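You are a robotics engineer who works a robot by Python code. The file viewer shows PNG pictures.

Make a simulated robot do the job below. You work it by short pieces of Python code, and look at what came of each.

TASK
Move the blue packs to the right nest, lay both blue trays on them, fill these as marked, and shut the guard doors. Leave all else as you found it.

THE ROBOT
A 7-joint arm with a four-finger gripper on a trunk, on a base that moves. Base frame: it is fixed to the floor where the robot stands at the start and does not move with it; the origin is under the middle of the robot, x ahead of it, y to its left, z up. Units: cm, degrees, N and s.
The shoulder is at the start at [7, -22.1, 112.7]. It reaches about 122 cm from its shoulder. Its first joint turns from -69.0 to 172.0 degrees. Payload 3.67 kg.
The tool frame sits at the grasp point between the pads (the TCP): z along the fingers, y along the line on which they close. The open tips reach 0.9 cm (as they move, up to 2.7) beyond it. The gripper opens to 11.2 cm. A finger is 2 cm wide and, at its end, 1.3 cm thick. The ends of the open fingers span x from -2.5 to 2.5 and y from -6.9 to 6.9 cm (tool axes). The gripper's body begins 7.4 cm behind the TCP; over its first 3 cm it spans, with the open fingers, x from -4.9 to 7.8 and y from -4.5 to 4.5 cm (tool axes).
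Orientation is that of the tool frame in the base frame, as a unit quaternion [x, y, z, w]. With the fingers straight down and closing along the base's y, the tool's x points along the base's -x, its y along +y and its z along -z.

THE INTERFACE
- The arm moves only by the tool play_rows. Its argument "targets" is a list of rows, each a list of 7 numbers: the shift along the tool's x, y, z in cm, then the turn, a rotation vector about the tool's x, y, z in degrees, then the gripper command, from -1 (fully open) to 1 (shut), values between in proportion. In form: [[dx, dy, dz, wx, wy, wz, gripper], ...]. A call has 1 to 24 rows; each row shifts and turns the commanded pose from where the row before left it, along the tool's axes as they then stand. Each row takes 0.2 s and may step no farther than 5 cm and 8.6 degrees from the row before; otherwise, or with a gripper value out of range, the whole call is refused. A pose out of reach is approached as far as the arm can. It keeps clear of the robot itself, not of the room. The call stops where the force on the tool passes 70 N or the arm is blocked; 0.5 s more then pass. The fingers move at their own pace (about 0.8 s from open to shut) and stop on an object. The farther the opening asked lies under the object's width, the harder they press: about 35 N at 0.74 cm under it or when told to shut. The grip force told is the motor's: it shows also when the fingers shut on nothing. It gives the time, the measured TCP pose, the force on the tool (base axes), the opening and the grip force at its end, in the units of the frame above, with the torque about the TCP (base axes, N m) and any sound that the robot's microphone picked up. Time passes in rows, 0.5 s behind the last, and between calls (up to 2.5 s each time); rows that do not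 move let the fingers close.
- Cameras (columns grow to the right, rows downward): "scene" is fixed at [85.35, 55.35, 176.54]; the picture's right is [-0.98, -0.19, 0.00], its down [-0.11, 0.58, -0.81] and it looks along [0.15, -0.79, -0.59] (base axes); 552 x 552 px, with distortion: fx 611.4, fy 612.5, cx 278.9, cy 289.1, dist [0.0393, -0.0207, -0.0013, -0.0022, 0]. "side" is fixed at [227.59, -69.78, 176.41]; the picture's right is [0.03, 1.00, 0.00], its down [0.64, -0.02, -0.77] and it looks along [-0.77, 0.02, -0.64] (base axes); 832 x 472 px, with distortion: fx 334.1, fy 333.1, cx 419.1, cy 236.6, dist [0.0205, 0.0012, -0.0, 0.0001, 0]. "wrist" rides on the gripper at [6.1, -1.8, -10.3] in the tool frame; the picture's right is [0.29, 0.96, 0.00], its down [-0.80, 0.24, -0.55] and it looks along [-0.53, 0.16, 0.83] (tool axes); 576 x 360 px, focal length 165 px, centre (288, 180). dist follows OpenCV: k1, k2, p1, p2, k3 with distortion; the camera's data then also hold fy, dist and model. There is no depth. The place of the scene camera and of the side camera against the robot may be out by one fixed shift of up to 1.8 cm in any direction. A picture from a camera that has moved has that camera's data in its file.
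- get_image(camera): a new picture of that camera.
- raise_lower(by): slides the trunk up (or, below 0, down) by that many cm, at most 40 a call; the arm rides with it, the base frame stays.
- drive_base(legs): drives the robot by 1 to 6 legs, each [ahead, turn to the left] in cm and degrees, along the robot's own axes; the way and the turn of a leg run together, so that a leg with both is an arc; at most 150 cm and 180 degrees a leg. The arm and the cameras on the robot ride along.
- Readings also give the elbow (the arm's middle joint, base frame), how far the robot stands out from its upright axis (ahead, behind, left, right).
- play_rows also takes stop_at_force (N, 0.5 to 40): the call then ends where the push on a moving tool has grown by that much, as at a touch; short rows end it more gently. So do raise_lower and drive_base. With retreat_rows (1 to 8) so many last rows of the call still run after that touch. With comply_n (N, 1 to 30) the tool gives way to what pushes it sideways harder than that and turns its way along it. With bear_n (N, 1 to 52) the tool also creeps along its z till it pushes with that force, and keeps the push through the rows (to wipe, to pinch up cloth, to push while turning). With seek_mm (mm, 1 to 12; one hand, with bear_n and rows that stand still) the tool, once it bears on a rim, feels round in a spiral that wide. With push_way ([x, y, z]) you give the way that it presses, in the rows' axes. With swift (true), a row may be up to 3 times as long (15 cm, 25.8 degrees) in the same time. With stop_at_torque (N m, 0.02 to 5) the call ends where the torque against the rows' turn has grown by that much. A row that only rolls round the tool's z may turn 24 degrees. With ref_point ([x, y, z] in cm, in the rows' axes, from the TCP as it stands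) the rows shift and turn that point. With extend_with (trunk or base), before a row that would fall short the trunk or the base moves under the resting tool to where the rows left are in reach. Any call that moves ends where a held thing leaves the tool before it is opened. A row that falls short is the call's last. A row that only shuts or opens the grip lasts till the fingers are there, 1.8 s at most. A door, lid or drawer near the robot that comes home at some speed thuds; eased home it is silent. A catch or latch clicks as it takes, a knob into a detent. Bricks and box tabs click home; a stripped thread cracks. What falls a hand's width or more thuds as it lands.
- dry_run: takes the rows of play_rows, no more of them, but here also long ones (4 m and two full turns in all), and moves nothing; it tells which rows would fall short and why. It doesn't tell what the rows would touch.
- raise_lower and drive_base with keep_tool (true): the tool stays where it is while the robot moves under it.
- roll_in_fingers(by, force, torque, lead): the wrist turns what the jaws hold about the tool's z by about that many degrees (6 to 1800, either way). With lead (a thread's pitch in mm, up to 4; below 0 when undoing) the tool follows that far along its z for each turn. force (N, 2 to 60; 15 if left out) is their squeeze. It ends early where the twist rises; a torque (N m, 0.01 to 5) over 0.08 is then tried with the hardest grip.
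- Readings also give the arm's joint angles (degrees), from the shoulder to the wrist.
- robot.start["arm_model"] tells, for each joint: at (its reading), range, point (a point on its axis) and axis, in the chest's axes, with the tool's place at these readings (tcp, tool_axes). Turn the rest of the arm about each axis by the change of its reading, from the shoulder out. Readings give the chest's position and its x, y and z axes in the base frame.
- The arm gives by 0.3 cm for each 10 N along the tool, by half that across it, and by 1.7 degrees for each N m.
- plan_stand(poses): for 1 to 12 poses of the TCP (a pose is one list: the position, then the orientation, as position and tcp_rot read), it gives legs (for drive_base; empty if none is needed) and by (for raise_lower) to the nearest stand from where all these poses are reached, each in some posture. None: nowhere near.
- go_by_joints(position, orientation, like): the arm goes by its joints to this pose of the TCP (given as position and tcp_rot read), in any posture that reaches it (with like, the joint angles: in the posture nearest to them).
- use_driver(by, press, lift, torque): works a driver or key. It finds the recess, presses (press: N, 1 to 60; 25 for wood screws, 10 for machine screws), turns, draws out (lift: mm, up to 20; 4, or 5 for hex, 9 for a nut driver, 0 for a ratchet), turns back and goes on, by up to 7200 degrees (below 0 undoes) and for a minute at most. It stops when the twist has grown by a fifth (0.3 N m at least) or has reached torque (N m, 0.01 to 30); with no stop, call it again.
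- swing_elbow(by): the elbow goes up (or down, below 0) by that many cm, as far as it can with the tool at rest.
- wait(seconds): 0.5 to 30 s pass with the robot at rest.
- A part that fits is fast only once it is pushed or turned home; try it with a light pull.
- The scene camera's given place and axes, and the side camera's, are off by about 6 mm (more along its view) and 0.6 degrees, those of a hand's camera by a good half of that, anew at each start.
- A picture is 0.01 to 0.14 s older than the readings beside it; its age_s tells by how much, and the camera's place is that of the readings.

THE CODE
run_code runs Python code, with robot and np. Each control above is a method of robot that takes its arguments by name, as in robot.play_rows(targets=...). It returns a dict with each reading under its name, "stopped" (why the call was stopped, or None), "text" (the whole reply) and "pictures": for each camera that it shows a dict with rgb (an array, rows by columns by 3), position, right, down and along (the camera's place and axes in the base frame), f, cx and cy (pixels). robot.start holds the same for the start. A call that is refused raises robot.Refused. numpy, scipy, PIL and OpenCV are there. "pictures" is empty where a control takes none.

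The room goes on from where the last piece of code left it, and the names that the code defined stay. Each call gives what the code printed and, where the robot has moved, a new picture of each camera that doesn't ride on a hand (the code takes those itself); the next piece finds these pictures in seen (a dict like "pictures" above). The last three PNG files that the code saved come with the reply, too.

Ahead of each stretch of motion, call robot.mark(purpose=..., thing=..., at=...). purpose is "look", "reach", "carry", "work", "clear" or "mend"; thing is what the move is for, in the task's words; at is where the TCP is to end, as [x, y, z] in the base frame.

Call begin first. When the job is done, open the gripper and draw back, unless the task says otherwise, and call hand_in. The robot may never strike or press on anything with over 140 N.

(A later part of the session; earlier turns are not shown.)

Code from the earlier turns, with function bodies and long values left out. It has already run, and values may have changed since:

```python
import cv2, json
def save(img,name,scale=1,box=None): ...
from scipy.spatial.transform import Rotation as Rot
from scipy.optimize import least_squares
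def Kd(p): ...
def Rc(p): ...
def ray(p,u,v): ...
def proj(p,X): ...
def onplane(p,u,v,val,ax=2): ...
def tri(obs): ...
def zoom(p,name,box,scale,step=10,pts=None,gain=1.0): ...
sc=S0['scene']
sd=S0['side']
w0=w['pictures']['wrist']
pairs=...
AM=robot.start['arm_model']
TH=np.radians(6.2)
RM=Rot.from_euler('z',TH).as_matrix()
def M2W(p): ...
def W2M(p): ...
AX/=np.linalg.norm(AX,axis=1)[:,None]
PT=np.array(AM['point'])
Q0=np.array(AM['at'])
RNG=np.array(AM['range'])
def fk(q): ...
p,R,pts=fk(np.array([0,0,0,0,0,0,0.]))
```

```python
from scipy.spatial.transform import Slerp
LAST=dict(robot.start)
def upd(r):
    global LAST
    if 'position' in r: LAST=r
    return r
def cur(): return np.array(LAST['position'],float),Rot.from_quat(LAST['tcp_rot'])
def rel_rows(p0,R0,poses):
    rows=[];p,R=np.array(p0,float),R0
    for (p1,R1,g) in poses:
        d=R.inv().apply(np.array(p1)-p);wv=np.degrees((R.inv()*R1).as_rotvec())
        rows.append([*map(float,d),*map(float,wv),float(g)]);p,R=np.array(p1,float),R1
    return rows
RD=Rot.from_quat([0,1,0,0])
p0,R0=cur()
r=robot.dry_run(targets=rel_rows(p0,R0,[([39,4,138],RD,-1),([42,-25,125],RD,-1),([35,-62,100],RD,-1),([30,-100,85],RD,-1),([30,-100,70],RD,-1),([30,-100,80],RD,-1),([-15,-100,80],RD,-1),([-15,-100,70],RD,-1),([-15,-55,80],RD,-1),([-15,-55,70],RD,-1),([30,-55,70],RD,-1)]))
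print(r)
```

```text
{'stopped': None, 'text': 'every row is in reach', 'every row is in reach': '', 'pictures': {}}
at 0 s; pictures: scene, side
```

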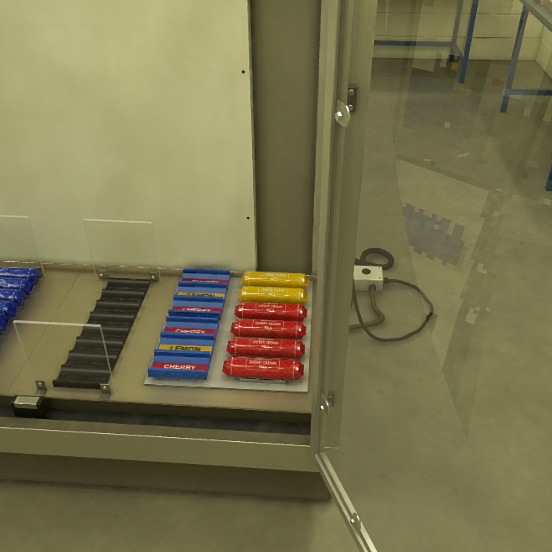

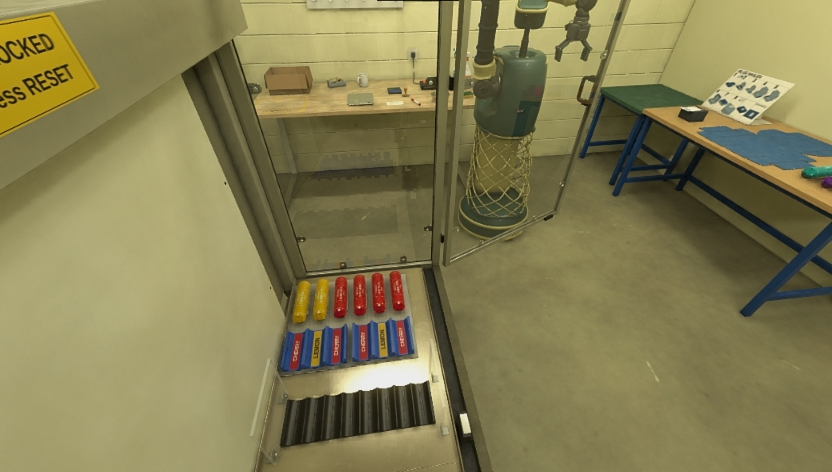

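```python
def smooth(p0,R0,g0,wps,acc=45.,v0=0.,v1=0.):
    """wps: dicts p,R,g,v (cm/s on the way to it), b (blend radius). returns poses, one per 0.2 s"""
    P=[np.array(p0,float)];Rs=[R0];G=[g0];V=[];B=[0]
    for wp in wps:
        P.append(np.array(wp.get('p',P[-1]),float));Rs.append(wp.get('R',Rs[-1]));G.append(wp.get('g',G[-1]));V.append(wp.get('v',23.));B.append(wp.get('b',0.))
    n=len(V)
    L=[max(np.linalg.norm(P[i+1]-P[i]),np.degrees((Rs[i].inv()*Rs[i+1]).magnitude())/1.7,1e-3) for i in range(n)]
    def at(i,t): return P[i]+(P[i+1]-P[i])*t, Rs[i]*Rot.from_rotvec((Rs[i].inv()*Rs[i+1]).as_rotvec()*t), G[i]+(G[i+1]-G[i])*t
    def mix(a,b,t): return a[0]+(b[0]-a[0])*t, a[1]*Rot.from_rotvec((a[1].inv()*b[1]).as_rotvec()*t), a[2]+(b[2]-a[2])*t
    bi=[0]*(n+1);bo=[0]*(n+1)
    for i in range(1,n):
        bi[i]=min(B[i],L[i-1]*(0.5 if i>1 else 0.95));bo[i]=min(B[i],L[i]*(0.5 if i<n-1 else .95))
    D=[];VL=[]
    for i in range(n):
        t0=bo[i]/L[i];t1=1-bi[i+1]/L[i]
        for t in np.linspace(t0,t1,max(2,int((t1-t0)*L[i]/0.25)+1)): D.append(at(i,t));VL.append(V[i])
        if i<n-1 and bi[i+1]>0:
            a=at(i,t1);c=at(i,1);b=at(i+1,bo[i+1]/L[i+1])
            for t in np.linspace(0,1,30)[1:-1]: D.append(mix(mix(a,c,t),mix(c,b,t),t));VL.append(V[i]+(V[i+1]-V[i])*t)
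    ds=np.array([max(np.linalg.norm(D[k+1][0]-D[k][0]),np.degrees((D[k][1].inv()*D[k+1][1]).magnitude())/1.7,1e-6) for k in range(len(D)-1)])
    v=np.array(VL,float);v[0]=min(v[0],max(v0,2.));v[-1]=min(v[-1],max(v1,1.5))
    for k in range(1,len(v)): v[k]=min(v[k],np.sqrt(v[k-1]**2+2*acc*ds[k-1]))
    for k in range(len(v)-2,-1,-1): v[k]=min(v[k],np.sqrt(v[k+1]**2+2*acc*ds[k]))
    T=np.r_[0,np.cumsum(ds/((v[1:]+v[:-1])/2))]
    N=max(1,int(np.ceil(T[-1]/0.2)));out=[]
    for t in np.arange(1,N+1)*T[-1]/N:
        k=min(np.searchsorted(T,t,side='right')-1,len(D)-2);out.append(mix(D[k],D[k+1],min(1,(t-T[k])/(T[k+1]-T[k]))))
    return out
GRIP=[-1.0]
def brief(r):
    p=np.array(r['position']);print('t',r.get('clock'),'stop',r['stopped'],'| W',p,'M',W2M(p).round(2),'F',r['wrist_force'],'Mo',r['moment'],'gap',r['finger_gap'],'gf',r['finger_force'])
    extra={k:v for k,v in r.items() if k not in ('stopped','text','clock','position','tcp_rot','wrist_force','moment','finger_gap','finger_force','pictures','chest axes','chest position','trunk travel left (down, up)','elbow','joint angles','stands out','robot x, y, heading')}
    print('   q',r['joint angles'],'elbowM',W2M(r['elbow']).round(0),'base',r['robot x, y, heading'],'chest z',r['chest position'][2],extra if extra else '')
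def play(poses,quiet=False,**kw):
    p0,R0=cur();rows=rel_rows(p0,R0,poses)
    nch=int(np.ceil(len(rows)/24));sz=int(np.ceil(len(rows)/nch))
    for i in range(0,len(rows),sz):
        r=upd(robot.play_rows(targets=rows[i:i+sz],**kw));GRIP[0]=rows[min(i+sz,len(rows))-1][6]
        if r['stopped']: break
    if not quiet: brief(r)
    return r
def go(wps,hold=0,acc=45.,**kw):
    p0,R0=cur();poses=smooth(p0,R0,GRIP[0],wps,acc=acc);poses+= [poses[-1]]*hold
    return play(poses,**kw)
def wrist():
    return robot.get_image(camera='wrist')['pictures']['wrist']
robot.mark(purpose='clear',thing='open guard door (hand drawn in for the drive)',at=[38,-2,137.4])
r=go([dict(p=[38,-2,137.4],R=RD,v=18)])
print(r['text'])
```

```text
t 1.9 stop None | W [ 37.92  -1.91 137.47] M [ 37.49  -5.99 137.47] F [0.1, 0.8, -0.8] Mo [-0.01, 0.0, 0.01] gap 11.2 gf 0.0
   q [167.0, 31.0, 66.3, 115.4, -24.2, -88.5, 68.5] elbowM [ 14. -48. 158.] base [0.11, -0.02, 0.1] chest z 112.74 {"joints allow a turn about the tool's z of": [100.0, -280.0]}
clock: 1.9
position: [37.92, -1.91, 137.47]
tcp_rot: [0.0, 1.0, 0.0, 0.003]
wrist_force: [0.1, 0.8, -0.8]
moment: [-0.01, 0.0, 0.01]
finger_gap: 11.2
finger_force: 0.0
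joint angles: [167.0, 31.0, 66.3, 115.4, -24.2, -88.5, 68.5]
elbow: [18.82, -46.08, 157.54]
joints allow a turn about the tool's z of: [100.0, -280.0]
trunk travel left (down, up): [-57.5, 26.5]
robot x, y, heading: [0.11, -0.02, 0.1]
stands out: [43.2, 28.0, 30.0, 55.0]
chest position: [0.01, -0.11, 112.74]
chest axes: [[1.0, 0.0, 0.0001], [0.0, 1.0, 0.0001], [-0.0001, -0.0001, 1.0]]
at 2 s; pictures: scene, side
```

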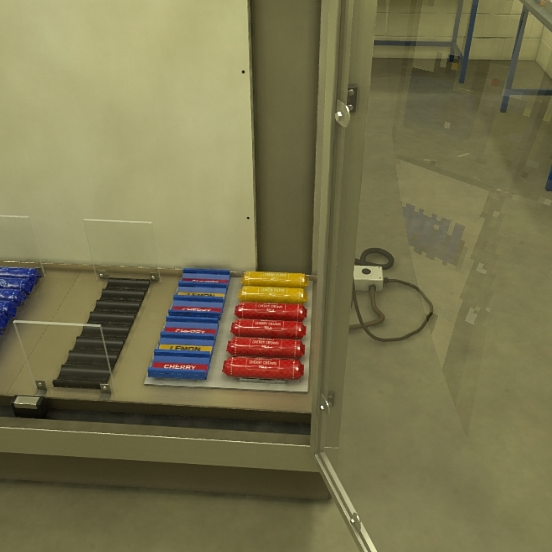

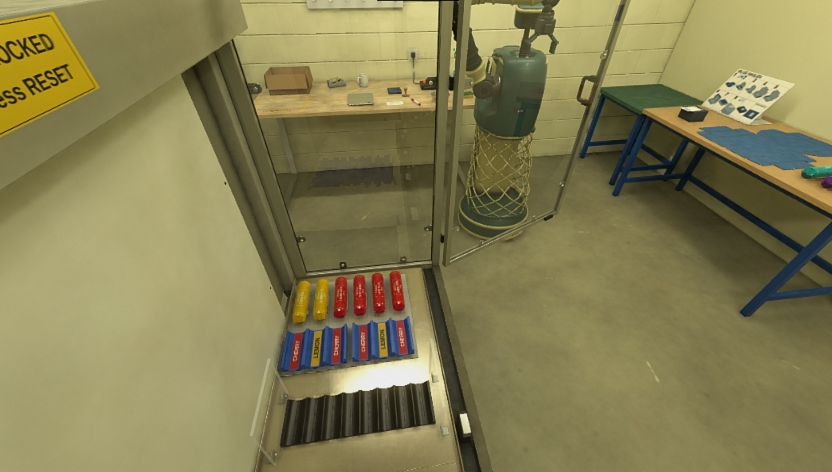

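```python
def chestT(r=None):
    r=r or LAST
    return np.array(r['chest position']),np.array(r['chest axes']).T
def ik(p,R,q0,wq=1e-3,extra=None):
    def f(q):
        pp,RR,pts=fk(q)
        e=np.r_[pp-p,Rot.from_matrix(RR@R.T).as_rotvec()*30,(q-q0)*wq]
        if extra is not None: e=np.r_[e,extra(q,pts)]
        return e
    s=least_squares(f,np.clip(q0,RNG[:,0]+.01,RNG[:,1]-.01),bounds=(RNG[:,0],RNG[:,1]))
    return s.x,np.linalg.norm(s.fun[:6])
q=np.array(LAST['joint angles']);p,R,pts=fk(q);print(p,pts[3])
for ey in (-50,-46,-40,-35,-30,-25,-20):
    qq,e=ik(p,R,q,extra=lambda q,pts:[0.3*(pts[3][1]-ey)])
    print(ey,qq.round(0),round(e,2),fk(qq)[2][3].round(1))
w1=wrist();save(w1['rgb'],'a.png',2)
```

```text
[37.91329199 -1.86448449 24.79082709] [ 18.82944236 -46.03117466  44.7965192 ]
-50 [147.  35.  90. 116. -34. -98.  85.] 0.12 [ 31.6 -48.8  37.5]
-46 [167.  31.  66. 115. -24. -88.  68.] 0.0 [ 18.8 -46.   44.8]
-40 [170.  29.  62. 115. -22. -87.  65.] 0.52 [ 16.8 -44.4  46.1]
-35 [170.  28.  62. 114. -22. -88.  65.] 1.04 [ 16.9 -43.8  46.4]
-30 [170.  27.  62. 114. -22. -88.  65.] 1.56 [ 17.  -43.1  46.7]
-25 [170.  26.  62. 113. -21. -88.  64.] 2.08 [ 17.  -42.4  47. ]
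-20 [170.  26.  61. 113. -21. -88.  64.] 2.61 [ 17.1 -41.7  47.3]
at 2 s; pictures: a.png
```

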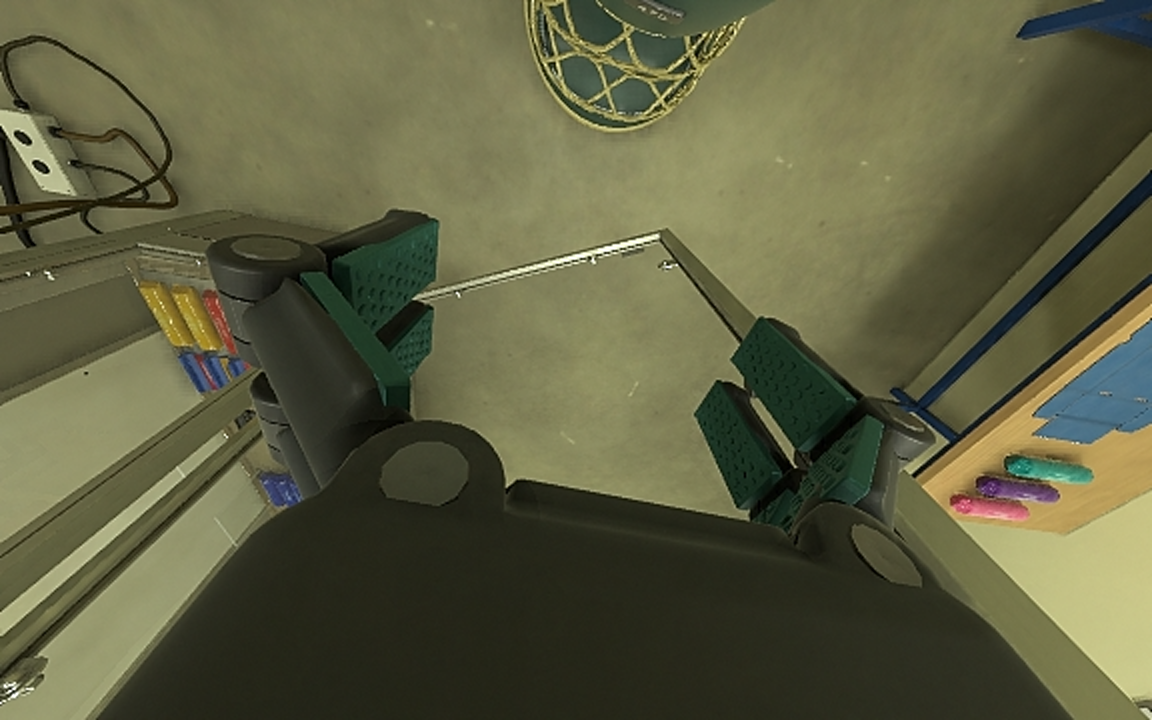

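```python
def simlegs(s,legs,n=40):
    x,y,h=s;out=[(x,y,h)]
    for a,t in legs:
        for i in range(n):
            hm=np.radians(h+t/n/2);x+=a/n*np.cos(hm);y+=a/n*np.sin(hm);h+=t/n;out.append((x,y,h))
    return np.array(out)
def segd(P,a,b):
    a=np.array(a,float);b=np.array(b,float);t=np.clip(((P-a)@(b-a))/((b-a)@(b-a)),0,1);return np.linalg.norm(P-(a+t[:,None]*(b-a)),axis=1)
def bodypt(path,lx,ly):
    h=np.radians(path[:,2]);return np.c_[path[:,0]+lx*np.cos(h)-ly*np.sin(h),path[:,1]+lx*np.sin(h)+ly*np.cos(h)]
legs=[[0,-65],[-112,-115],[-68,0],[0,110],[79,0],[26.6,76.2]]
path=simlegs(LAST['robot x, y, heading'],legs);print(path[40::40].round(1))
for nm,(lx,ly,rad) in {'base':(0,0,30),'elbow':(19,-46,9),'hand':(38,-2,9),'shoulder':(7,-22,12)}.items():
    P=bodypt(path,lx,ly)
    print(nm,{k:round(float(segd(P,*s).min()-rad),1) for k,s in {'door':((46,28),(93,-54)),'handle':((44,21),(49,23)),'bench':((-120,112),(105,131)),'back':((-50,-15),(-30,-190)),'sill':(M2W([87,-64,0])[:2],M2W([275,-64,0])[:2])}.items()})
```

```text
[[ 1.000e-01 -0.000e+00 -6.490e+01]
 [ 5.050e+01  7.950e+01 -1.799e+02]
 [ 1.185e+02  7.960e+01 -1.799e+02]
 [ 1.185e+02  7.960e+01 -6.990e+01]
 [ 1.457e+02  5.400e+00 -6.990e+01]
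 [ 1.667e+02 -7.600e+00  6.300e+00]]
base {'door': 19.4, 'handle': 18.7, 'bench': 16.6, 'back': 22.0, 'sill': 8.4}
elbow {'door': 17.7, 'handle': 29.8, 'bench': -9.0, 'back': -4.7, 'sill': -8.8}
hand {'door': 12.7, 'handle': 14.7, 'bench': 32.7, 'back': 29.6, 'sill': 5.5}
shoulder {'door': 40.4, 'handle': 44.6, 'bench': 12.3, 'back': 17.7, 'sill': 3.8}
at 2 s; pictures: none, as the robot has not moved
```

```python
robot.mark(purpose='reach',thing='blue packs (drive round the open door)',at=[205,-5,119.5])
brief(upd(robot.raise_lower(by=-18)))
r=upd(robot.drive_base(legs=[[0,-65],[-112,-115],[-68,0],[0,110]]));brief(r);print(r['stands out'])
w2=wrist();save(w2['rgb'],'a.png',2)
```

```text
t 4.6 stop None | W [ 38.    -2.01 119.57] M [ 37.56  -6.1  119.57] F [0.4, 0.6, 0.2] Mo [-0.01, 0.0, 0.0] gap 11.2 gf 0.1
   q [166.6, 31.1, 66.6, 115.3, -24.3, -88.8, 68.7] elbowM [ 14. -48. 140.] base [0.11, -0.02, 0.1] chest z 94.76 
t 21.1 stop None | W [129.86  47.37 119.35] M [134.22  33.07 119.35] F [-0.1, -0.2, -1.0] Mo [-0.05, -0.04, -0.01] gap 11.2 gf 0.1
   q [166.7, 31.2, 66.4, 115.5, -24.3, -88.6, 68.6] elbowM [ 86.  39. 140.] base [116.61, 83.4, -67.2] chest z 94.68 {'cut short': 'leg 2'}
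[43.4, 28.0, 30.0, 55.1]
at 21 s; pictures: scene, side, a.png
```

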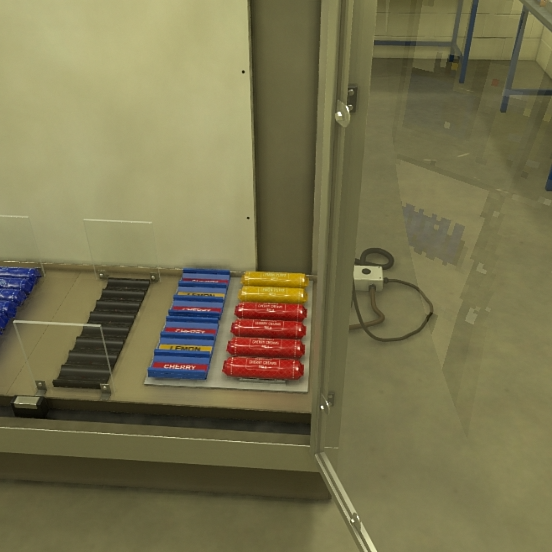

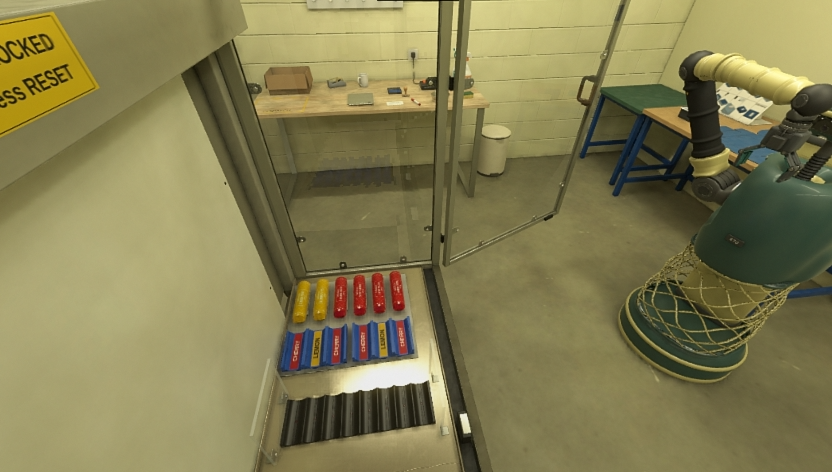

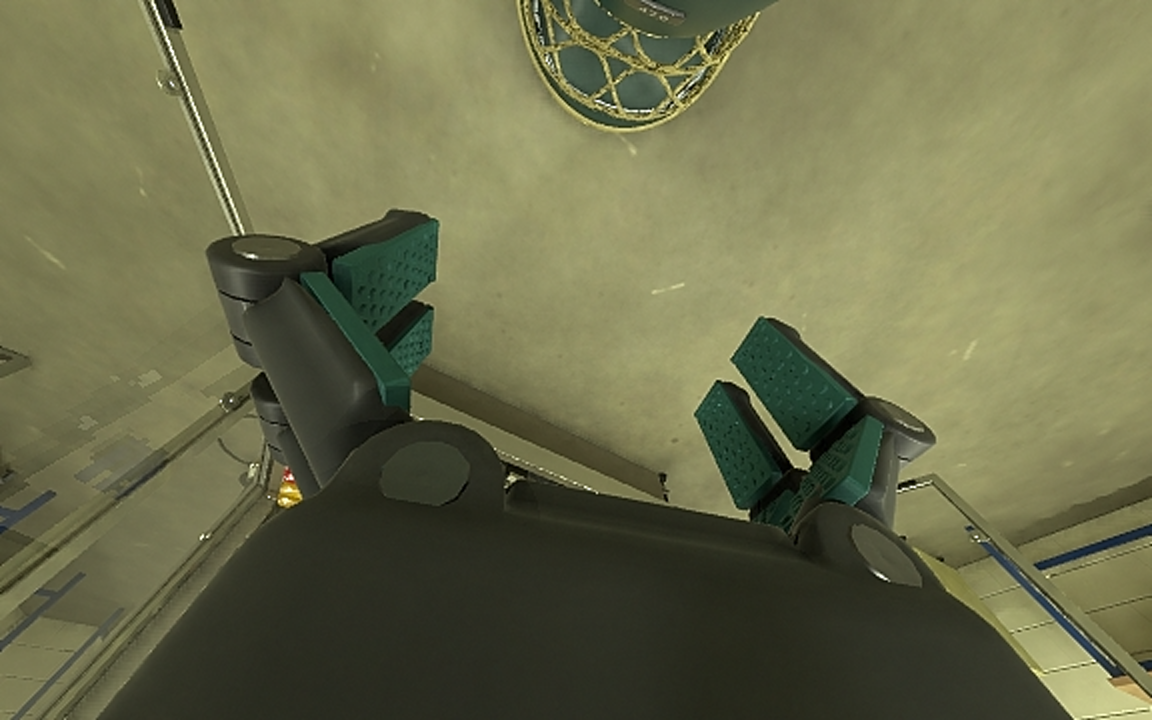

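```python
print(r['text'])
print('left door free corner',W2M(onplane(w2,466,238,45)).round(1),W2M(onplane(w2,450,244,45)).round(1))
print('plinth end',W2M(onplane(w2,331,238,0)).round(1),W2M(onplane(w2,210,181,0)).round(1))
print('right door bottom',[onplane(w2,*uv,46).round(1) for uv in [(75,2),(120,116)]])
zoom(w2,'a.png',(400,200,576,360),6,step=20)
```

```text
clock: 21.1
position: [129.86, 47.37, 119.35]
tcp_rot: [0.553, 0.833, 0.0, 0.0]
wrist_force: [-0.1, -0.2, -1.0]
moment: [-0.05, -0.04, -0.01]
finger_gap: 11.2
finger_force: 0.1
joint angles: [166.7, 31.2, 66.4, 115.5, -24.3, -88.6, 68.6]
elbow: [81.64, 47.76, 139.52]
trunk travel left (down, up): [-39.5, 44.5]
robot x, y, heading: [116.61, 83.4, -67.2]
stands out: [43.4, 28.0, 30.0, 55.1]
chest position: [116.99, 83.14, 94.68]
chest axes: [[0.3872, -0.922, -0.0001], [0.922, 0.3872, 0.0005], [-0.0004, -0.0003, 1.0]]
cut short: leg 2
left door free corner [312.7  23.1  45. ] [309.8  11.8  45. ]
plinth end [269.9 -76.3   0. ] [117.5 -75.2   0. ]
right door bottom [array([55.2, 19.6, 46. ]), array([ 75.3, -13.7,  46. ])]
at 21 s; pictures: a.png
```

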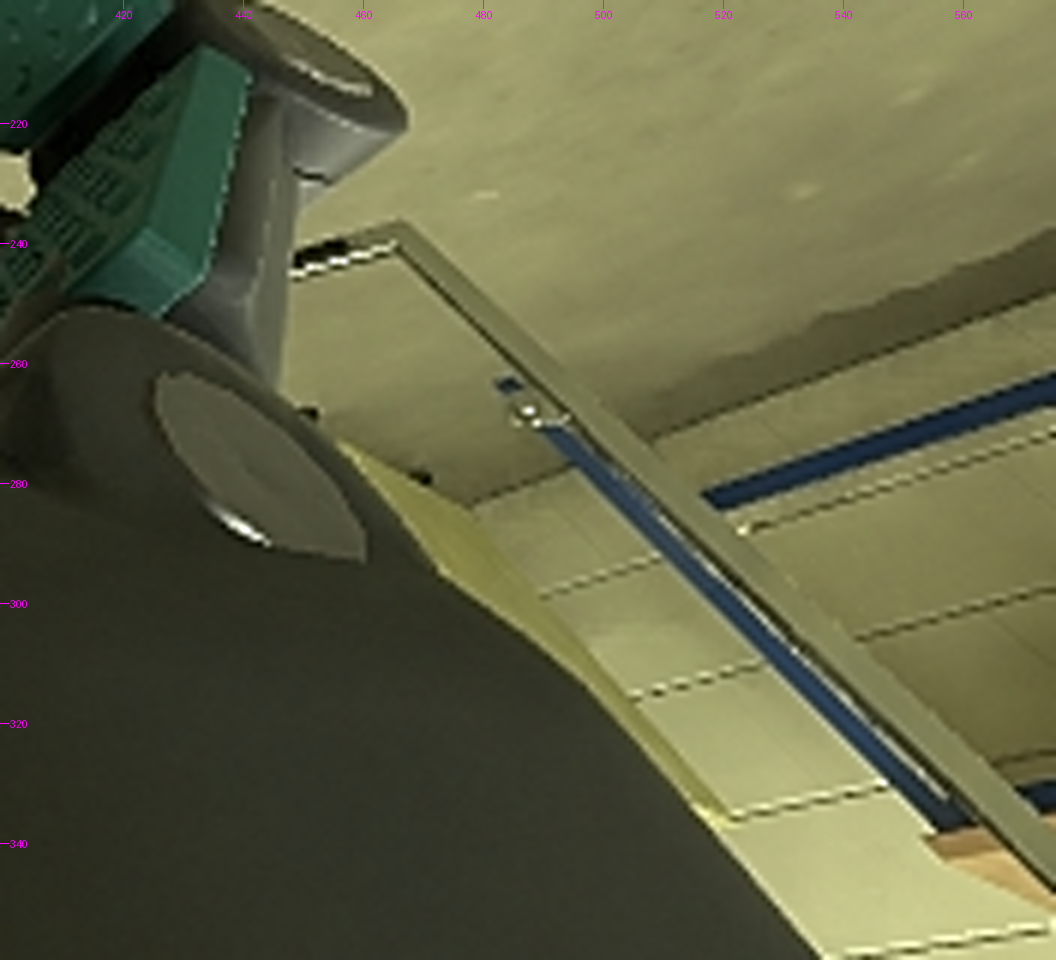

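```python
p,R=cur()
pts=[p+R.apply(v) for v in ([0,0,0],[0,6.2,0.9],[0,-6.2,0.9],[6.1,-1.8,-10.3])]+[np.array(LAST['elbow'])]
bx,by,bh=LAST['robot x, y, heading']
pts+=[np.array([bx+28*np.cos(a),by+28*np.sin(a),8]) for a in np.linspace(0,6.28,24)]
zoom(seen['side'],'a.png',(600,30,832,400),3,step=20,pts=proj(sd,pts))
def solve_legs(goal,Rarc=20):
    s=LAST['robot x, y, heading']
    def mk(v): 
        t2=goal[2]-s[2]-v[0]
        return [[v[1],v[0]],[abs(np.radians(t2))*Rarc,t2]]
    sol=least_squares(lambda v: simlegs(s,mk(v))[-1,:2]-goal[:2],[0,70]);return mk(sol.x)
g=M2W([165,-27.5,0]);goal=np.array([g[0],g[1],6.2])
legs=solve_legs(goal);print(legs,simlegs(LAST['robot x, y, heading'],legs)[40::40])
```

```text
[[np.float64(84.3509983984285), np.float64(-5.108588830663574)], [np.float64(27.40466732379049), np.float64(78.50858883066358)]] [[145.78972602   4.28663147 -72.30858883]
 [167.00489134  -9.51925782   6.2       ]]
at 21 s; pictures: a.png
```

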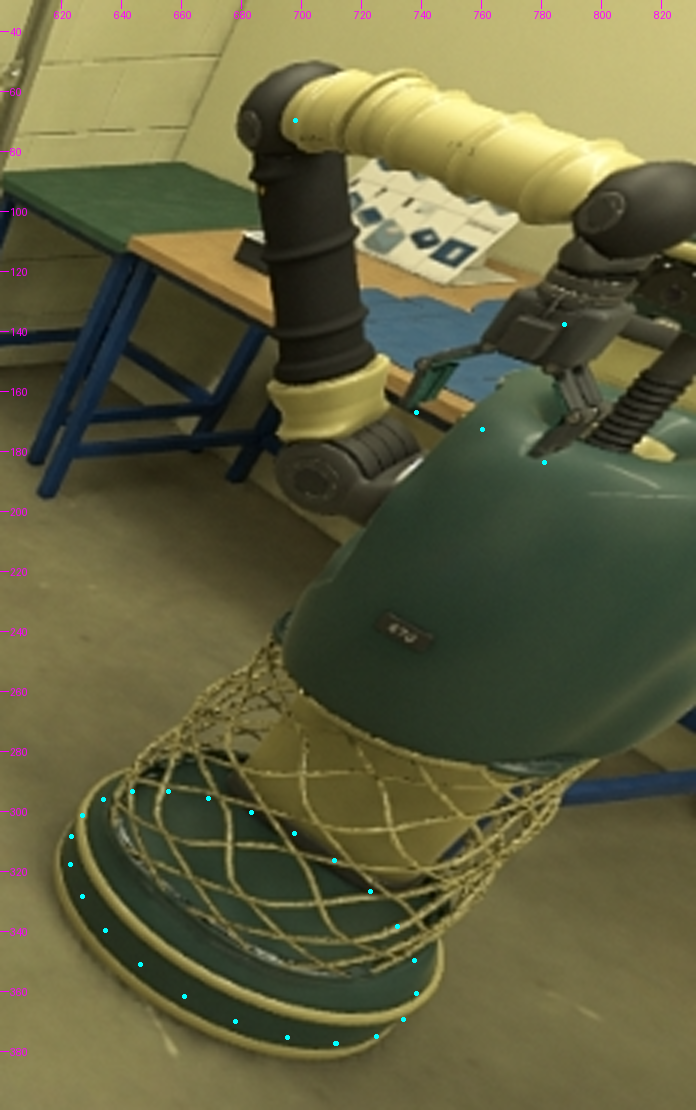

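```python
robot.mark(purpose='reach',thing='blue packs (stand at the machine)',at=[205,-7,119.5])
r=upd(robot.drive_base(legs=[[float(a),float(t)] for a,t in legs]));brief(r)
b=r['robot x, y, heading'];print('base M',W2M([b[0],b[1],0]))
w3=wrist();save(w3['rgb'],'a.png',2)
```

```text
t 29.1 stop None | W [205.87  -6.45 119.41] M [203.97 -28.65 119.41] F [0.3, -0.5, -0.2] Mo [0.03, 0.01, 0.0] gap 11.2 gf 0.1
   q [166.7, 31.1, 66.4, 115.5, -24.3, -88.5, 68.6] elbowM [186. -73. 139.] base [167.97, -10.06, 8.0] chest z 94.79 {'cut short': 'leg 2'}
base M [165.9010639  -28.14181048   0.        ]
at 29 s; pictures: scene, side, a.png
```

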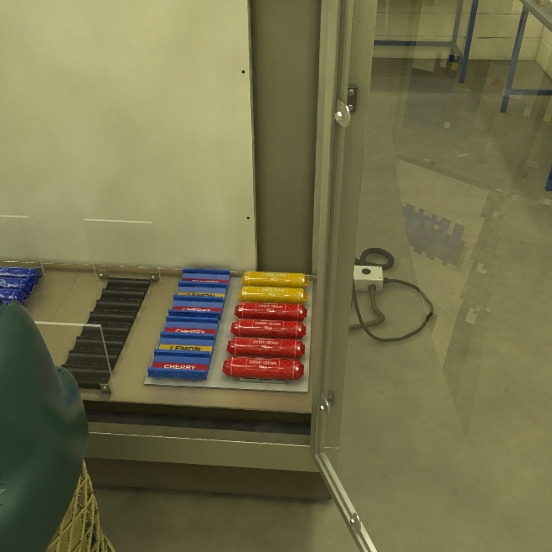

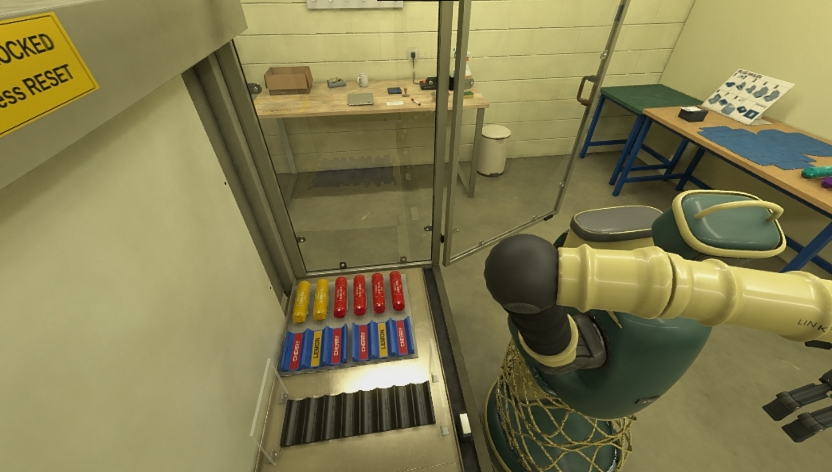

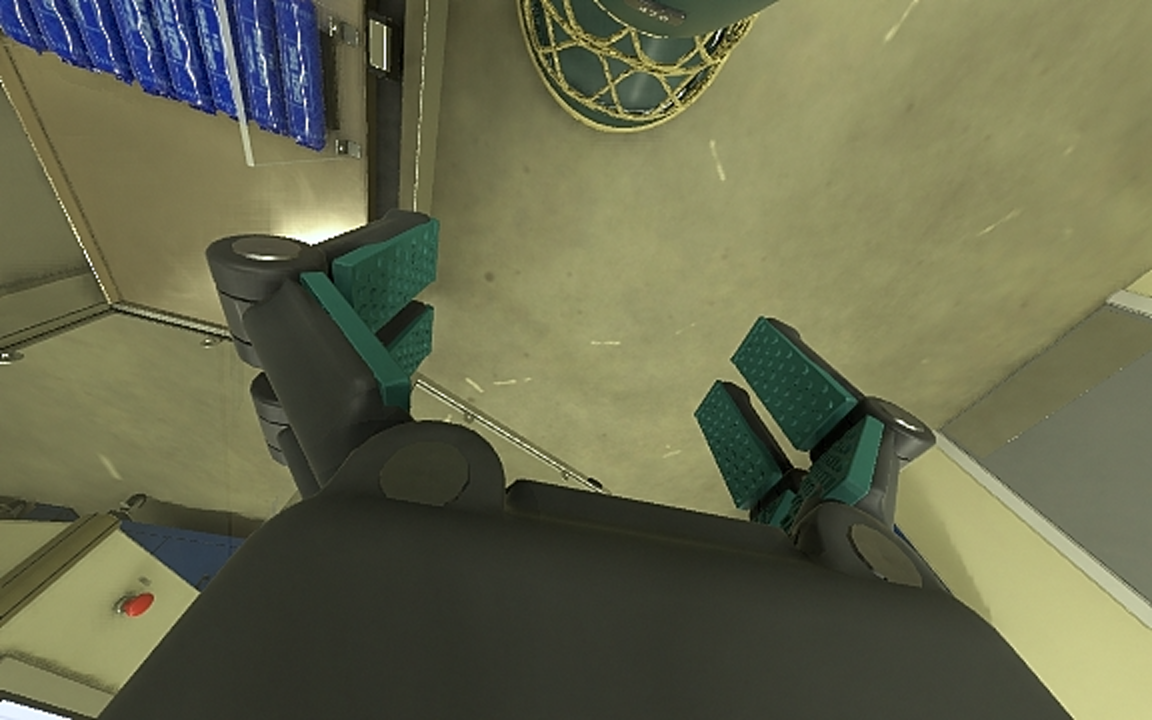

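```python
RMz=Rot.from_euler('z',TH)
def RT(tilt=0,yaw=0,pitch=0):
    # tilt>0: fingers point toward the front (+Y), the body leans to the back
    return RMz*Rot.from_euler('z',yaw,degrees=True)*Rot.from_euler('x',tilt,degrees=True)*Rot.from_euler('y',pitch,degrees=True)*RD
def W(p,R=None,**k):
    d=dict(p=M2W(p),**k)
    if R is not None: d['R']=R
    return d
robot.mark(purpose='reach',thing='blue packs',at=list(M2W([206,-106,74])))
r=go([W([206,-92,92],RT(),b=20),W([206,-106,74],RT())])
w4=wrist();save(w4['rgb'],'a.png',3)
```

```text
t 32.5 stop None | W [211.41 -45.15 102.59] M [205.3  -67.72 102.59] F [0.8, 0.5, -0.3] Mo [0.0, 0.0, 0.03] gap 11.2 gf 0.0
   q [166.6, 84.2, 56.0, 132.5, -54.2, -115.6, 55.4] elbowM [ 179. -101.  102.] base [167.97, -10.06, 8.0] chest z 94.6 {'out of reach, approached as far as the arm can': 'row 11 (row 11: joint 1, 6 at its end (1 is at the shoulder); short by 3.4 cm and 0.0 degrees)', "joints allow a turn about the tool's z of": [110.0, -220.0]}
at 32 s; pictures: scene, side, a.png
```

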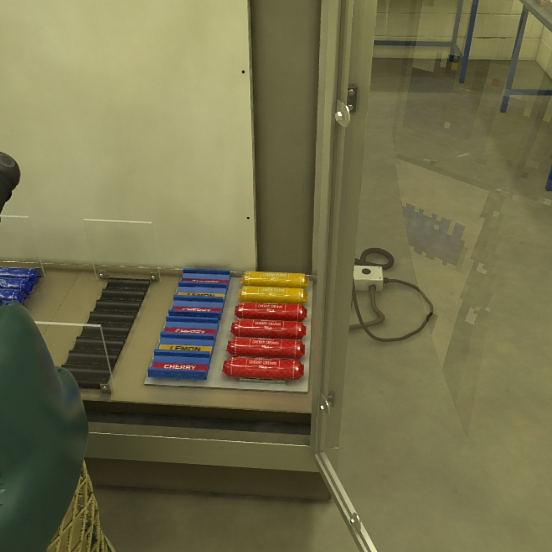

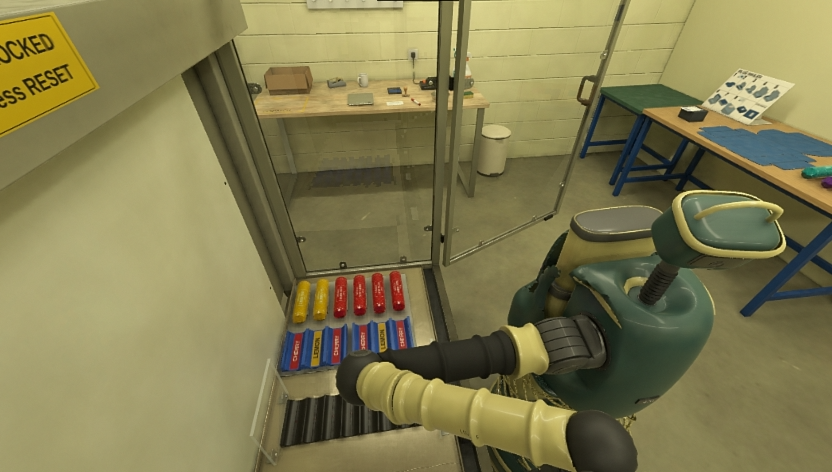

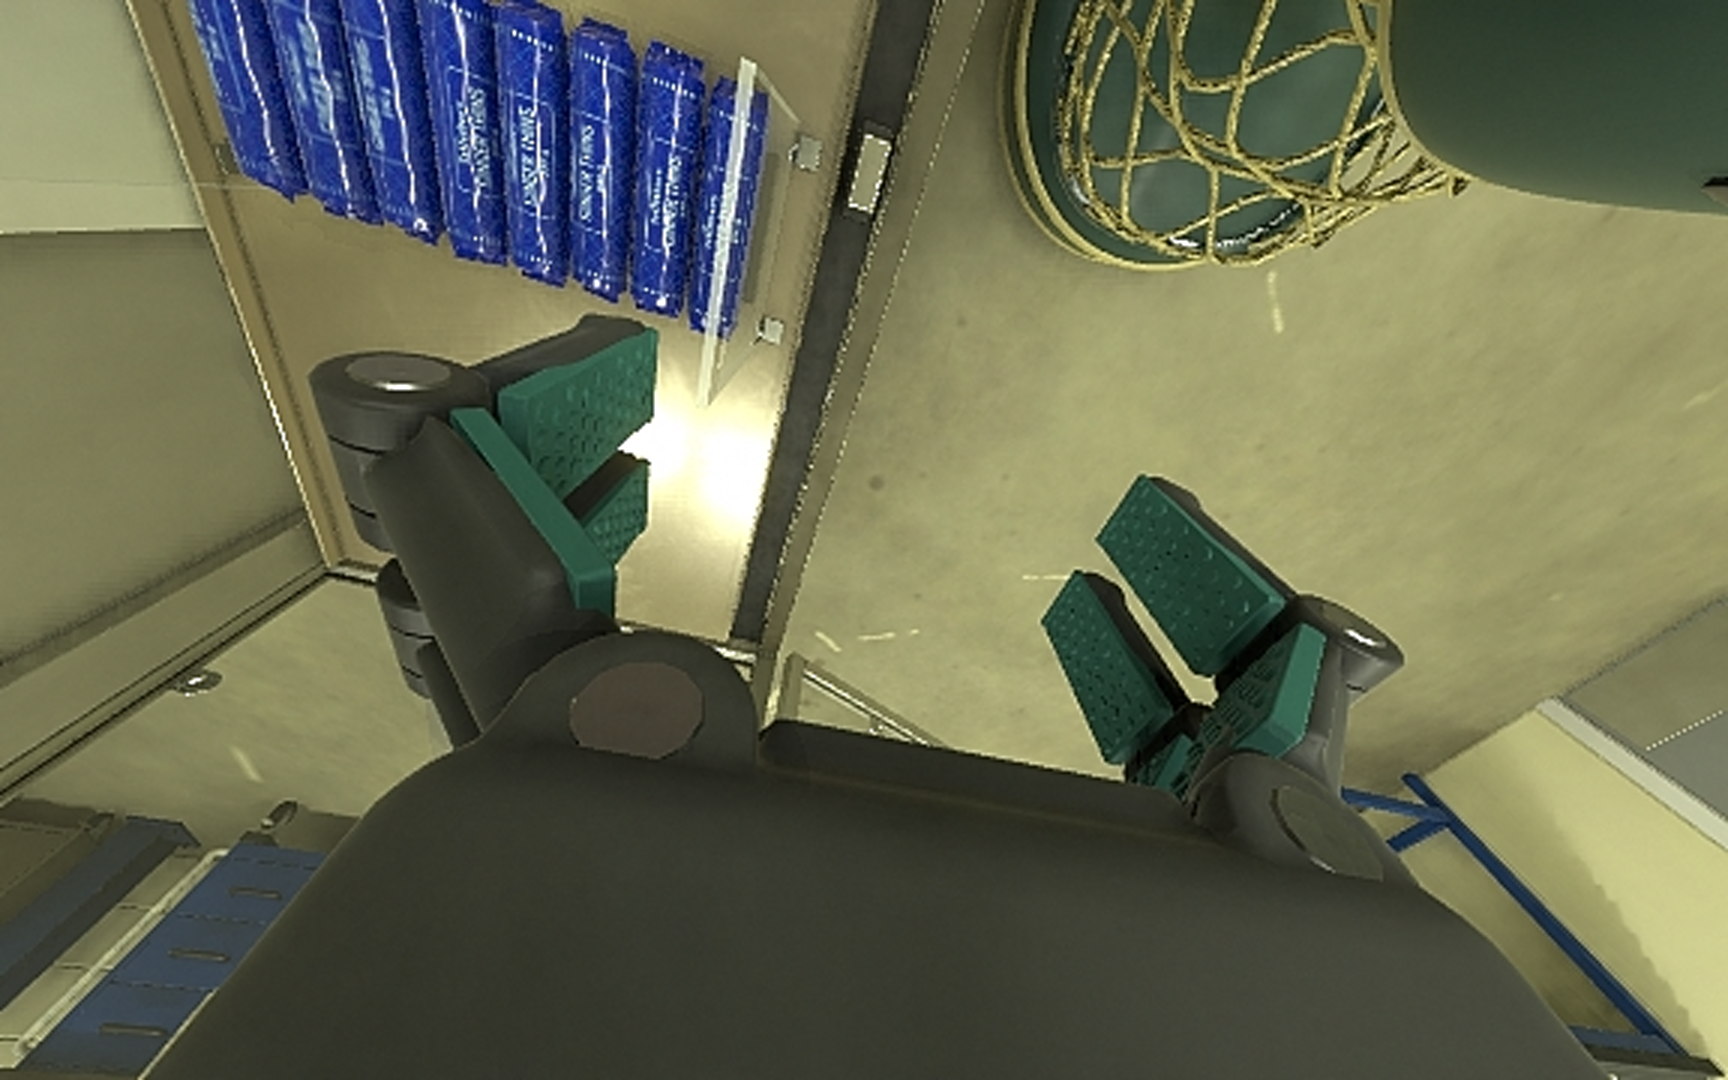

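```python
def fkJ(q):
    R=np.eye(3);t=np.zeros(3);pts=[];axs=[]
    for i in range(7):
        pts.append(R@PT[i]+t);axs.append(R@AX[i])
        Ri=cv2.Rodrigues(AX[i]*np.radians(q[i]-Q0[i]))[0]
        t=R@(PT[i]-Ri@PT[i])+t;R=R@Ri
    p=R@np.array(AM['tcp'])+t;pts=np.array(pts);axs=np.array(axs)
    J=np.vstack([np.cross(axs,p-pts).T,axs.T*30])
    return p,R@np.array(AM['tool_axes']).T,pts,J
def track(q,poses,c,C,wts=np.ones(7)):
    q=np.array(q,float);out=[]
    for P,R,_ in poses:
        pt=C.T@(np.array(P)-c);Rt=C.T@R.as_matrix()
        for it in range(12):
            p,Rr,pts,J=fkJ(q);e=np.r_[pt-p,30*cv2.Rodrigues(Rt@Rr.T)[0][:,0]]
            if np.linalg.norm(e)<0.02: break
            e*=min(1,1.5/np.linalg.norm(e));wv=wts.copy().astype(float)
            for _ in range(3):
                dq=np.degrees(wv*(J.T@np.linalg.solve((J*wv)@J.T+0.5*np.eye(6),e)))
                bad=((q+dq>RNG[:,1])|(q+dq<RNG[:,0]))&(wv>0)
                if not bad.any(): break
                wv[bad]=0
            q=np.clip(q+dq,RNG[:,0],RNG[:,1])
        out.append((q.copy(),np.linalg.norm(e),c+C@pts[3]))
    return out
c0,C0=chestT(robot.start)
o=track(robot.start['joint angles'],smooth(np.array(robot.start['position']),RD,-1,[dict(p=[38,-2,137.4])]),c0,C0);print(o[-1][0].round(0),'actual 167 31 66 115 -24 -88 68')
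c,C=chestT()
ps=smooth(np.array([205.87,-6.45,119.41]),Rot.from_euler('z',8,degrees=True)*RD,-1,[W([206,-92,92],RT(),b=20),W([206,-106,74],RT())])
o=track([166.7,31.1,66.4,115.5,-24.3,-88.5,68.6],ps,c,C)
for k in (3,6,10,14,len(o)-1): print(k,o[k][0].round(0),round(o[k][1],2),W2M(o[k][2]).round(0))
def family(pM,R,c=None,C=None):
    if c is None: c,C=chestT()
    pt=C.T@(M2W(pM)-c);Rt=C.T@R.as_matrix();res=[]
    for q1 in range(170,-61,-23):
        best=[]
        for q2,q3 in ((50,-60),(60,40),(110,-60)):
            qq,e=ik(pt,Rt,np.array([q1,q2,q3,90,0,-60,0.]),extra=lambda q,pts:[0.1*(q[0]-q1)])
            if e<0.05 and not any(np.abs(qq-b).max()<5 for b in best): best.append(qq);print('  ',qq.round(0),W2M(c+C@fk(qq)[2][3]).round(0))
for pM in ([206,-106,74],[206,-85,48],[161,-85,48]):
    print(pM);family(pM,RT())
```

```text
[170.  30.  63. 115. -23. -87.  66.] actual 167 31 66 115 -24 -88 68
3 [168.  46.  61. 125. -31. -91.  66.] 0.0 [184. -85. 132.]
6 [170.  63.  55. 131. -41. -99.  62.] 0.0 [182. -94. 120.]
10 [ 170.   86.   50.  132.  -58. -114.   53.] 1.5 [ 179. -101.  101.]
14 [ 170.   97.   41.  123.  -77. -114.   35.] 1.5 [ 177. -102.   90.]
21 [ 111.  113.   79.  108.  -95. -101.   -4.] 0.0 [159. -99.  88.]
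[206, -106, 74]
   [170.  38. -54. 108. -22. -37. -42.] [183. -84. 133.]
   [147.  25. -60. 108.  28. -38. -84.] [201. -74. 132.]
   [ 124.   16.  -72.  108.   62.  -57. -108.] [215. -66. 121.]
   [ 101.   11.  -85.  108.   82.  -80. -116.] [223. -62. 104.]
   [  78.   12.  -99.  108.   98. -104. -116.] [223. -62.  85.]
   [ 78. 113.  99. 108. -86. -87.  -4.] [158. -99.  99.]
   [ 55. 116. 112. 108. -79. -76.  -5.] [160. -98. 107.]
   [ 32. 122. 122. 108. -69. -63.  -9.] [164. -96. 116.]
   [  9. 131. 127. 108. -51. -48. -20.] [172. -91. 127.]
   [-14. 144. 126. 108. -14. -35. -49.] [186. -82. 133.]
   [ -60.   66. -106.  108.  -98. -105.   -4.] [160. -99.  85.]
[206, -85, 48]
   [ 170.   72.  -40.  124. -103.  -39.   37.] [ 180. -100.  108.]
   [ 147.   57.  -30.  124.   78.   20. -135.] [192. -94. 115.]
   [ 147.   57.  -30.  124. -102.  -20.   45.] [192. -94. 115.]
   [124.  29. -34. 124. -76.  14.  35.] [213. -76. 117.]
   [101.   4. -49. 124. -74.  49.  53.] [225. -54. 102.]
   [  78.  -11.  -68.  124.  114.  -77. -116.] [224. -42.  82.]
   [ 78. -11. -68. 124. -66.  77.  64.] [224. -42.  83.]
   [  55.  -16.  -87.  124.  125.  -98. -104.] [215. -38.  65.]
   [  55.  100.   87.  124. -107.  -56.   30.] [ 170. -102.   98.]
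   [  32.  101.  107.  124. -106.  -52.   32.] [ 173. -102.  101.]
   [   9.  103.  127.  124. -105.  -46.   34.] [ 176. -101.  104.]
   [ -14.  110.  143.  124. -103.  -36.   37.] [182. -99. 109.]
   [ -60.   69. -144.  124. -113.  -75.   22.] [162. -99.  84.]
[161, -85, 48]
   [ 170.   65. -103.  136.  -52.   28.  -47.] [177. -98. 113.]
   [147.  66. -87. 136. -58.  37. -35.] [185. -98. 110.]
   [124.  64. -71. 136. -60.  46. -27.] [192. -97. 105.]
   [101.  58. -58. 136. -61.  58. -19.] [199. -95.  97.]
   [ 78.  48. -48. 136. -60.  74.  -9.] [207. -89.  85.]
   [ 55.  31. -46. 136. -53.  96.   5.] [208. -77.  68.]
   [  9. 118.  64. 136. -40.  22. -63.] [170. -97. 116.]
   [-14. 115.  79. 136. -53.  30. -44.] [179. -98. 113.]
   [ -37.  -11.  -96.  136. -140. -114.  -63.] [143. -44.  53.]
   [-37. 114.  96. 136. -58.  38. -34.] [186. -98. 109.]
   [ -60.   -6. -111.  136. -127.  -96.  -45.] [129. -49.  67.]
at 32 s; pictures: none, as the robot has not moved
```

```python
c,C=chestT();qa=np.array(LAST['joint angles'])
pt=C.T@(M2W([206,-106,76])-c);Rt=C.T@RT().as_matrix()
for q1 in (160,145):
    qb,e=ik(pt,Rt,np.array([q1,27,-59,108,20,-38,-80.]),extra=lambda q,pts:[0.1*(q[0]-q1)]);print(qb.round(0))
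    for t in np.linspace(0,1,9):
        p,R,pts=fk(qa+(qb-qa)*t);print('  tcp',W2M(c+C@p).round(0),'z axis',(RM.T@C@R)[:,2].round(2),'elbow',W2M(c+C@pts[3]).round(0))
qb2,e=ik(pt,Rt,np.array([20,126,125,108,-60,-55,-15.]),extra=lambda q,pts:[0.1*(q[0]-20)]);print(qb2.round(0))
for t in np.linspace(0,1,9):
    p,R,pts=fk(qa+(qb2-qa)*t);print('  tcp',W2M(c+C@p).round(0),'z axis',(RM.T@C@R)[:,2].round(2),'elbow',W2M(c+C@pts[3]).round(0))
# cycles
for nm,qs in (('A',qb),('B',qb2)):
    q=qs.copy();P=M2W([206,-106,76]);print(nm)
    for Y in (-105,-112,-119,-126,-132,-98,-91,-85):
        for pm in ([206,Y,58],[206,Y,48],[206,Y,58],[161,Y,58],[161,Y,48],[161,Y,58]):
            o=track(q,smooth(P,RT(),0,[W(pm)]),c,C);q=o[-1][0];P=M2W(pm)
            if pm[2]==48: print('  ',pm,q.round(0),round(o[-1][1],1),W2M(o[-1][2]).round(0))
```

```text
[160.  30. -57. 108.   2. -36. -62.]
  tcp [205. -68. 103.] z axis [-0. -0. -1.] elbow [ 179. -101.  102.]
  tcp [208. -64.  98.] z axis [-0.24  0.12 -0.96] elbow [ 181. -100.  107.]
  tcp [210. -61.  92.] z axis [-0.42  0.24 -0.87] elbow [183. -98. 112.]
  tcp [212. -61.  87.] z axis [-0.5   0.38 -0.78] elbow [185. -96. 116.]
  tcp [214. -64.  81.] z axis [-0.47  0.5  -0.73] elbow [186. -93. 120.]
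  tcp [215. -70.  75.] z axis [-0.36  0.55 -0.75] elbow [188. -90. 124.]
  tcp [214. -79.  72.] z axis [-0.21  0.5  -0.84] elbow [189. -87. 128.]
  tcp [211. -92.  71.] z axis [-0.08  0.31 -0.95] elbow [190. -83. 131.]
  tcp [ 206. -106.   76.] z axis [-0.  0. -1.] elbow [191. -78. 135.]
[145.  23. -63. 108.  33. -42. -87.]
  tcp [205. -68. 103.] z axis [-0. -0. -1.] elbow [ 179. -101.  102.]
  tcp [207. -63.  97.] z axis [-0.34  0.12 -0.93] elbow [ 182. -100.  108.]
  tcp [208. -60.  91.] z axis [-0.58  0.28 -0.76] elbow [185. -97. 113.]
  tcp [209. -59.  86.] z axis [-0.67  0.46 -0.58] elbow [188. -95. 117.]
  tcp [211. -61.  79.] z axis [-0.59  0.64 -0.49] elbow [191. -91. 121.]
  tcp [212. -67.  73.] z axis [-0.41  0.73 -0.55] elbow [194. -87. 125.]
  tcp [212. -77.  69.] z axis [-0.21  0.66 -0.72] elbow [197. -83. 128.]
  tcp [210. -91.  69.] z axis [-0.06  0.41 -0.91] elbow [200. -78. 130.]
  tcp [ 206. -106.   76.] z axis [-0.  0. -1.] elbow [202. -72. 132.]
[ 20. 128. 127. 108. -59. -57. -14.]
  tcp [205. -68. 103.] z axis [-0. -0. -1.] elbow [ 179. -101.  102.]
  tcp [209. -68.  97.] z axis [-0.08  0.22 -0.97] elbow [ 178. -102.   97.]
  tcp [211. -70.  91.] z axis [-0.1   0.39 -0.91] elbow [ 175. -102.   93.]
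  tcp [212. -74.  85.] z axis [-0.08  0.51 -0.86] elbow [ 170. -102.   92.]
  tcp [211. -79.  79.] z axis [-0.02  0.54 -0.84] elbow [ 164. -101.   94.]
  tcp [209. -86.  75.] z axis [ 0.04  0.49 -0.87] elbow [ 160. -100.   99.]
  tcp [206. -94.  73.] z axis [ 0.06  0.37 -0.93] elbow [159. -98. 107.]
  tcp [ 205. -100.   74.] z axis [ 0.05  0.2  -0.98] elbow [161. -96. 115.]
  tcp [ 206. -106.   76.] z axis [-0.  0. -1.] elbow [167. -93. 123.]
A
   [206, -105, 48] [129.  44. -42. 102.  38. -19. -92.] 0.0 [204. -87. 115.]
   [161, -105, 48] [ 170.   63. -101.  113.   75.  -21. -168.] 0.0 [178. -98. 115.]
   [206, -112, 48] [ 116.   40.  -47.   93.   57.  -33. -104.] 0.0 [210. -84. 109.]
   [161, -112, 48] [ 158.   66.  -95.  103.   66.  -29. -154.] 0.0 [181. -98. 112.]
   [206, -119, 48] [113.  44. -48.  82.  53. -39. -99.] 0.0 [208. -87. 106.]
   [161, -119, 48] [ 151.   68.  -91.   92.   60.  -35. -144.] 0.0 [183. -99. 108.]
   [206, -126, 48] [108.  49. -47.  69.  48. -46. -94.] 0.0 [206. -90. 102.]
   [161, -126, 48] [ 144.   72.  -88.   81.   55.  -42. -135.] 0.0 [ 182. -100.  105.]
   [206, -132, 48] [102.  55. -43.  56.  44. -52. -89.] 0.0 [203. -93.  98.]
   [161, -132, 48] [ 140.   76.  -85.   69.   51.  -47. -127.] 0.0 [ 181. -101.  101.]
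   [206, -98, 48] [ 124.   36.  -41.  111.   66.  -19. -114.] 0.0 [210. -81. 115.]
   [161, -98, 48] [ 170.   62. -101.  119.   78.  -19. -172.] 1.5 [178. -97. 116.]
   [206, -91, 48] [ 128.   36.  -37.  118.   78.  -11. -125.] 0.0 [209. -81. 117.]
   [161, -91, 48] [ 169.   61.  -99.  124.   72.  -17. -166.] 1.5 [179. -97. 116.]
   [206, -85, 48] [ 125.   31.  -33.  124.  106.  -12. -147.] 0.0 [212. -77. 117.]
   [161, -85, 48] [  47.   24.  -47.  136.  132. -104. -168.] 0.0 [207. -72.  61.]
B
   [206, -105, 48] [  7. 107. 122. 102. -78. -39.  -2.] 0.0 [ 175. -100.  107.]
   [161, -105, 48] [ 41. 129.  57. 113. -65. -15. -45.] 0.0 [153. -93. 116.]
   [206, -112, 48] [ 15. 104. 117.  93. -72. -43. -13.] 0.0 [ 174. -101.  105.]
   [161, -112, 48] [ 48. 129.  57. 103. -57. -24. -55.] 0.0 [151. -93. 113.]
   [206, -119, 48] [ 20. 101. 113.  82. -68. -47. -24.] 0.0 [ 174. -101.  102.]
   [161, -119, 48] [ 52. 126.  57.  92. -50. -31. -63.] 0.0 [151. -94. 110.]
   [206, -126, 48] [ 25.  97. 111.  69. -64. -53. -33.] 0.0 [ 175. -102.   98.]
   [161, -126, 48] [ 56. 122.  56.  81. -43. -37. -70.] 0.0 [153. -96. 107.]
   [206, -132, 48] [ 29.  92. 111.  56. -63. -58. -42.] 0.0 [ 177. -102.   94.]
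   [161, -132, 48] [ 59. 117.  52.  69. -36. -42. -78.] 0.0 [156. -98. 104.]
   [206, -98, 48] [-20. 116. 139. 111. -75. -25.   7.] 0.0 [185. -97. 113.]
   [161, -98, 48] [ 24. 124.  61. 121. -69.   1. -35.] 0.0 [163. -95. 118.]
   [206, -91, 48] [-41. 132. 146. 118. -67.  -6.  12.] 0.0 [199. -89. 118.]
   [161, -91, 48] [-17. 116.  82. 129. -66.  27. -29.] 0.0 [180. -98. 114.]
   [206, -85, 48] [-51. 144. 146. 124. -72.   8.  27.] 1.0 [208. -81. 118.]
   [161, -85, 48] [-46. 115. 102. 136. -60.  42. -30.] 0.0 [189. -98. 107.]
at 32 s; pictures: none, as the robot has not moved
```

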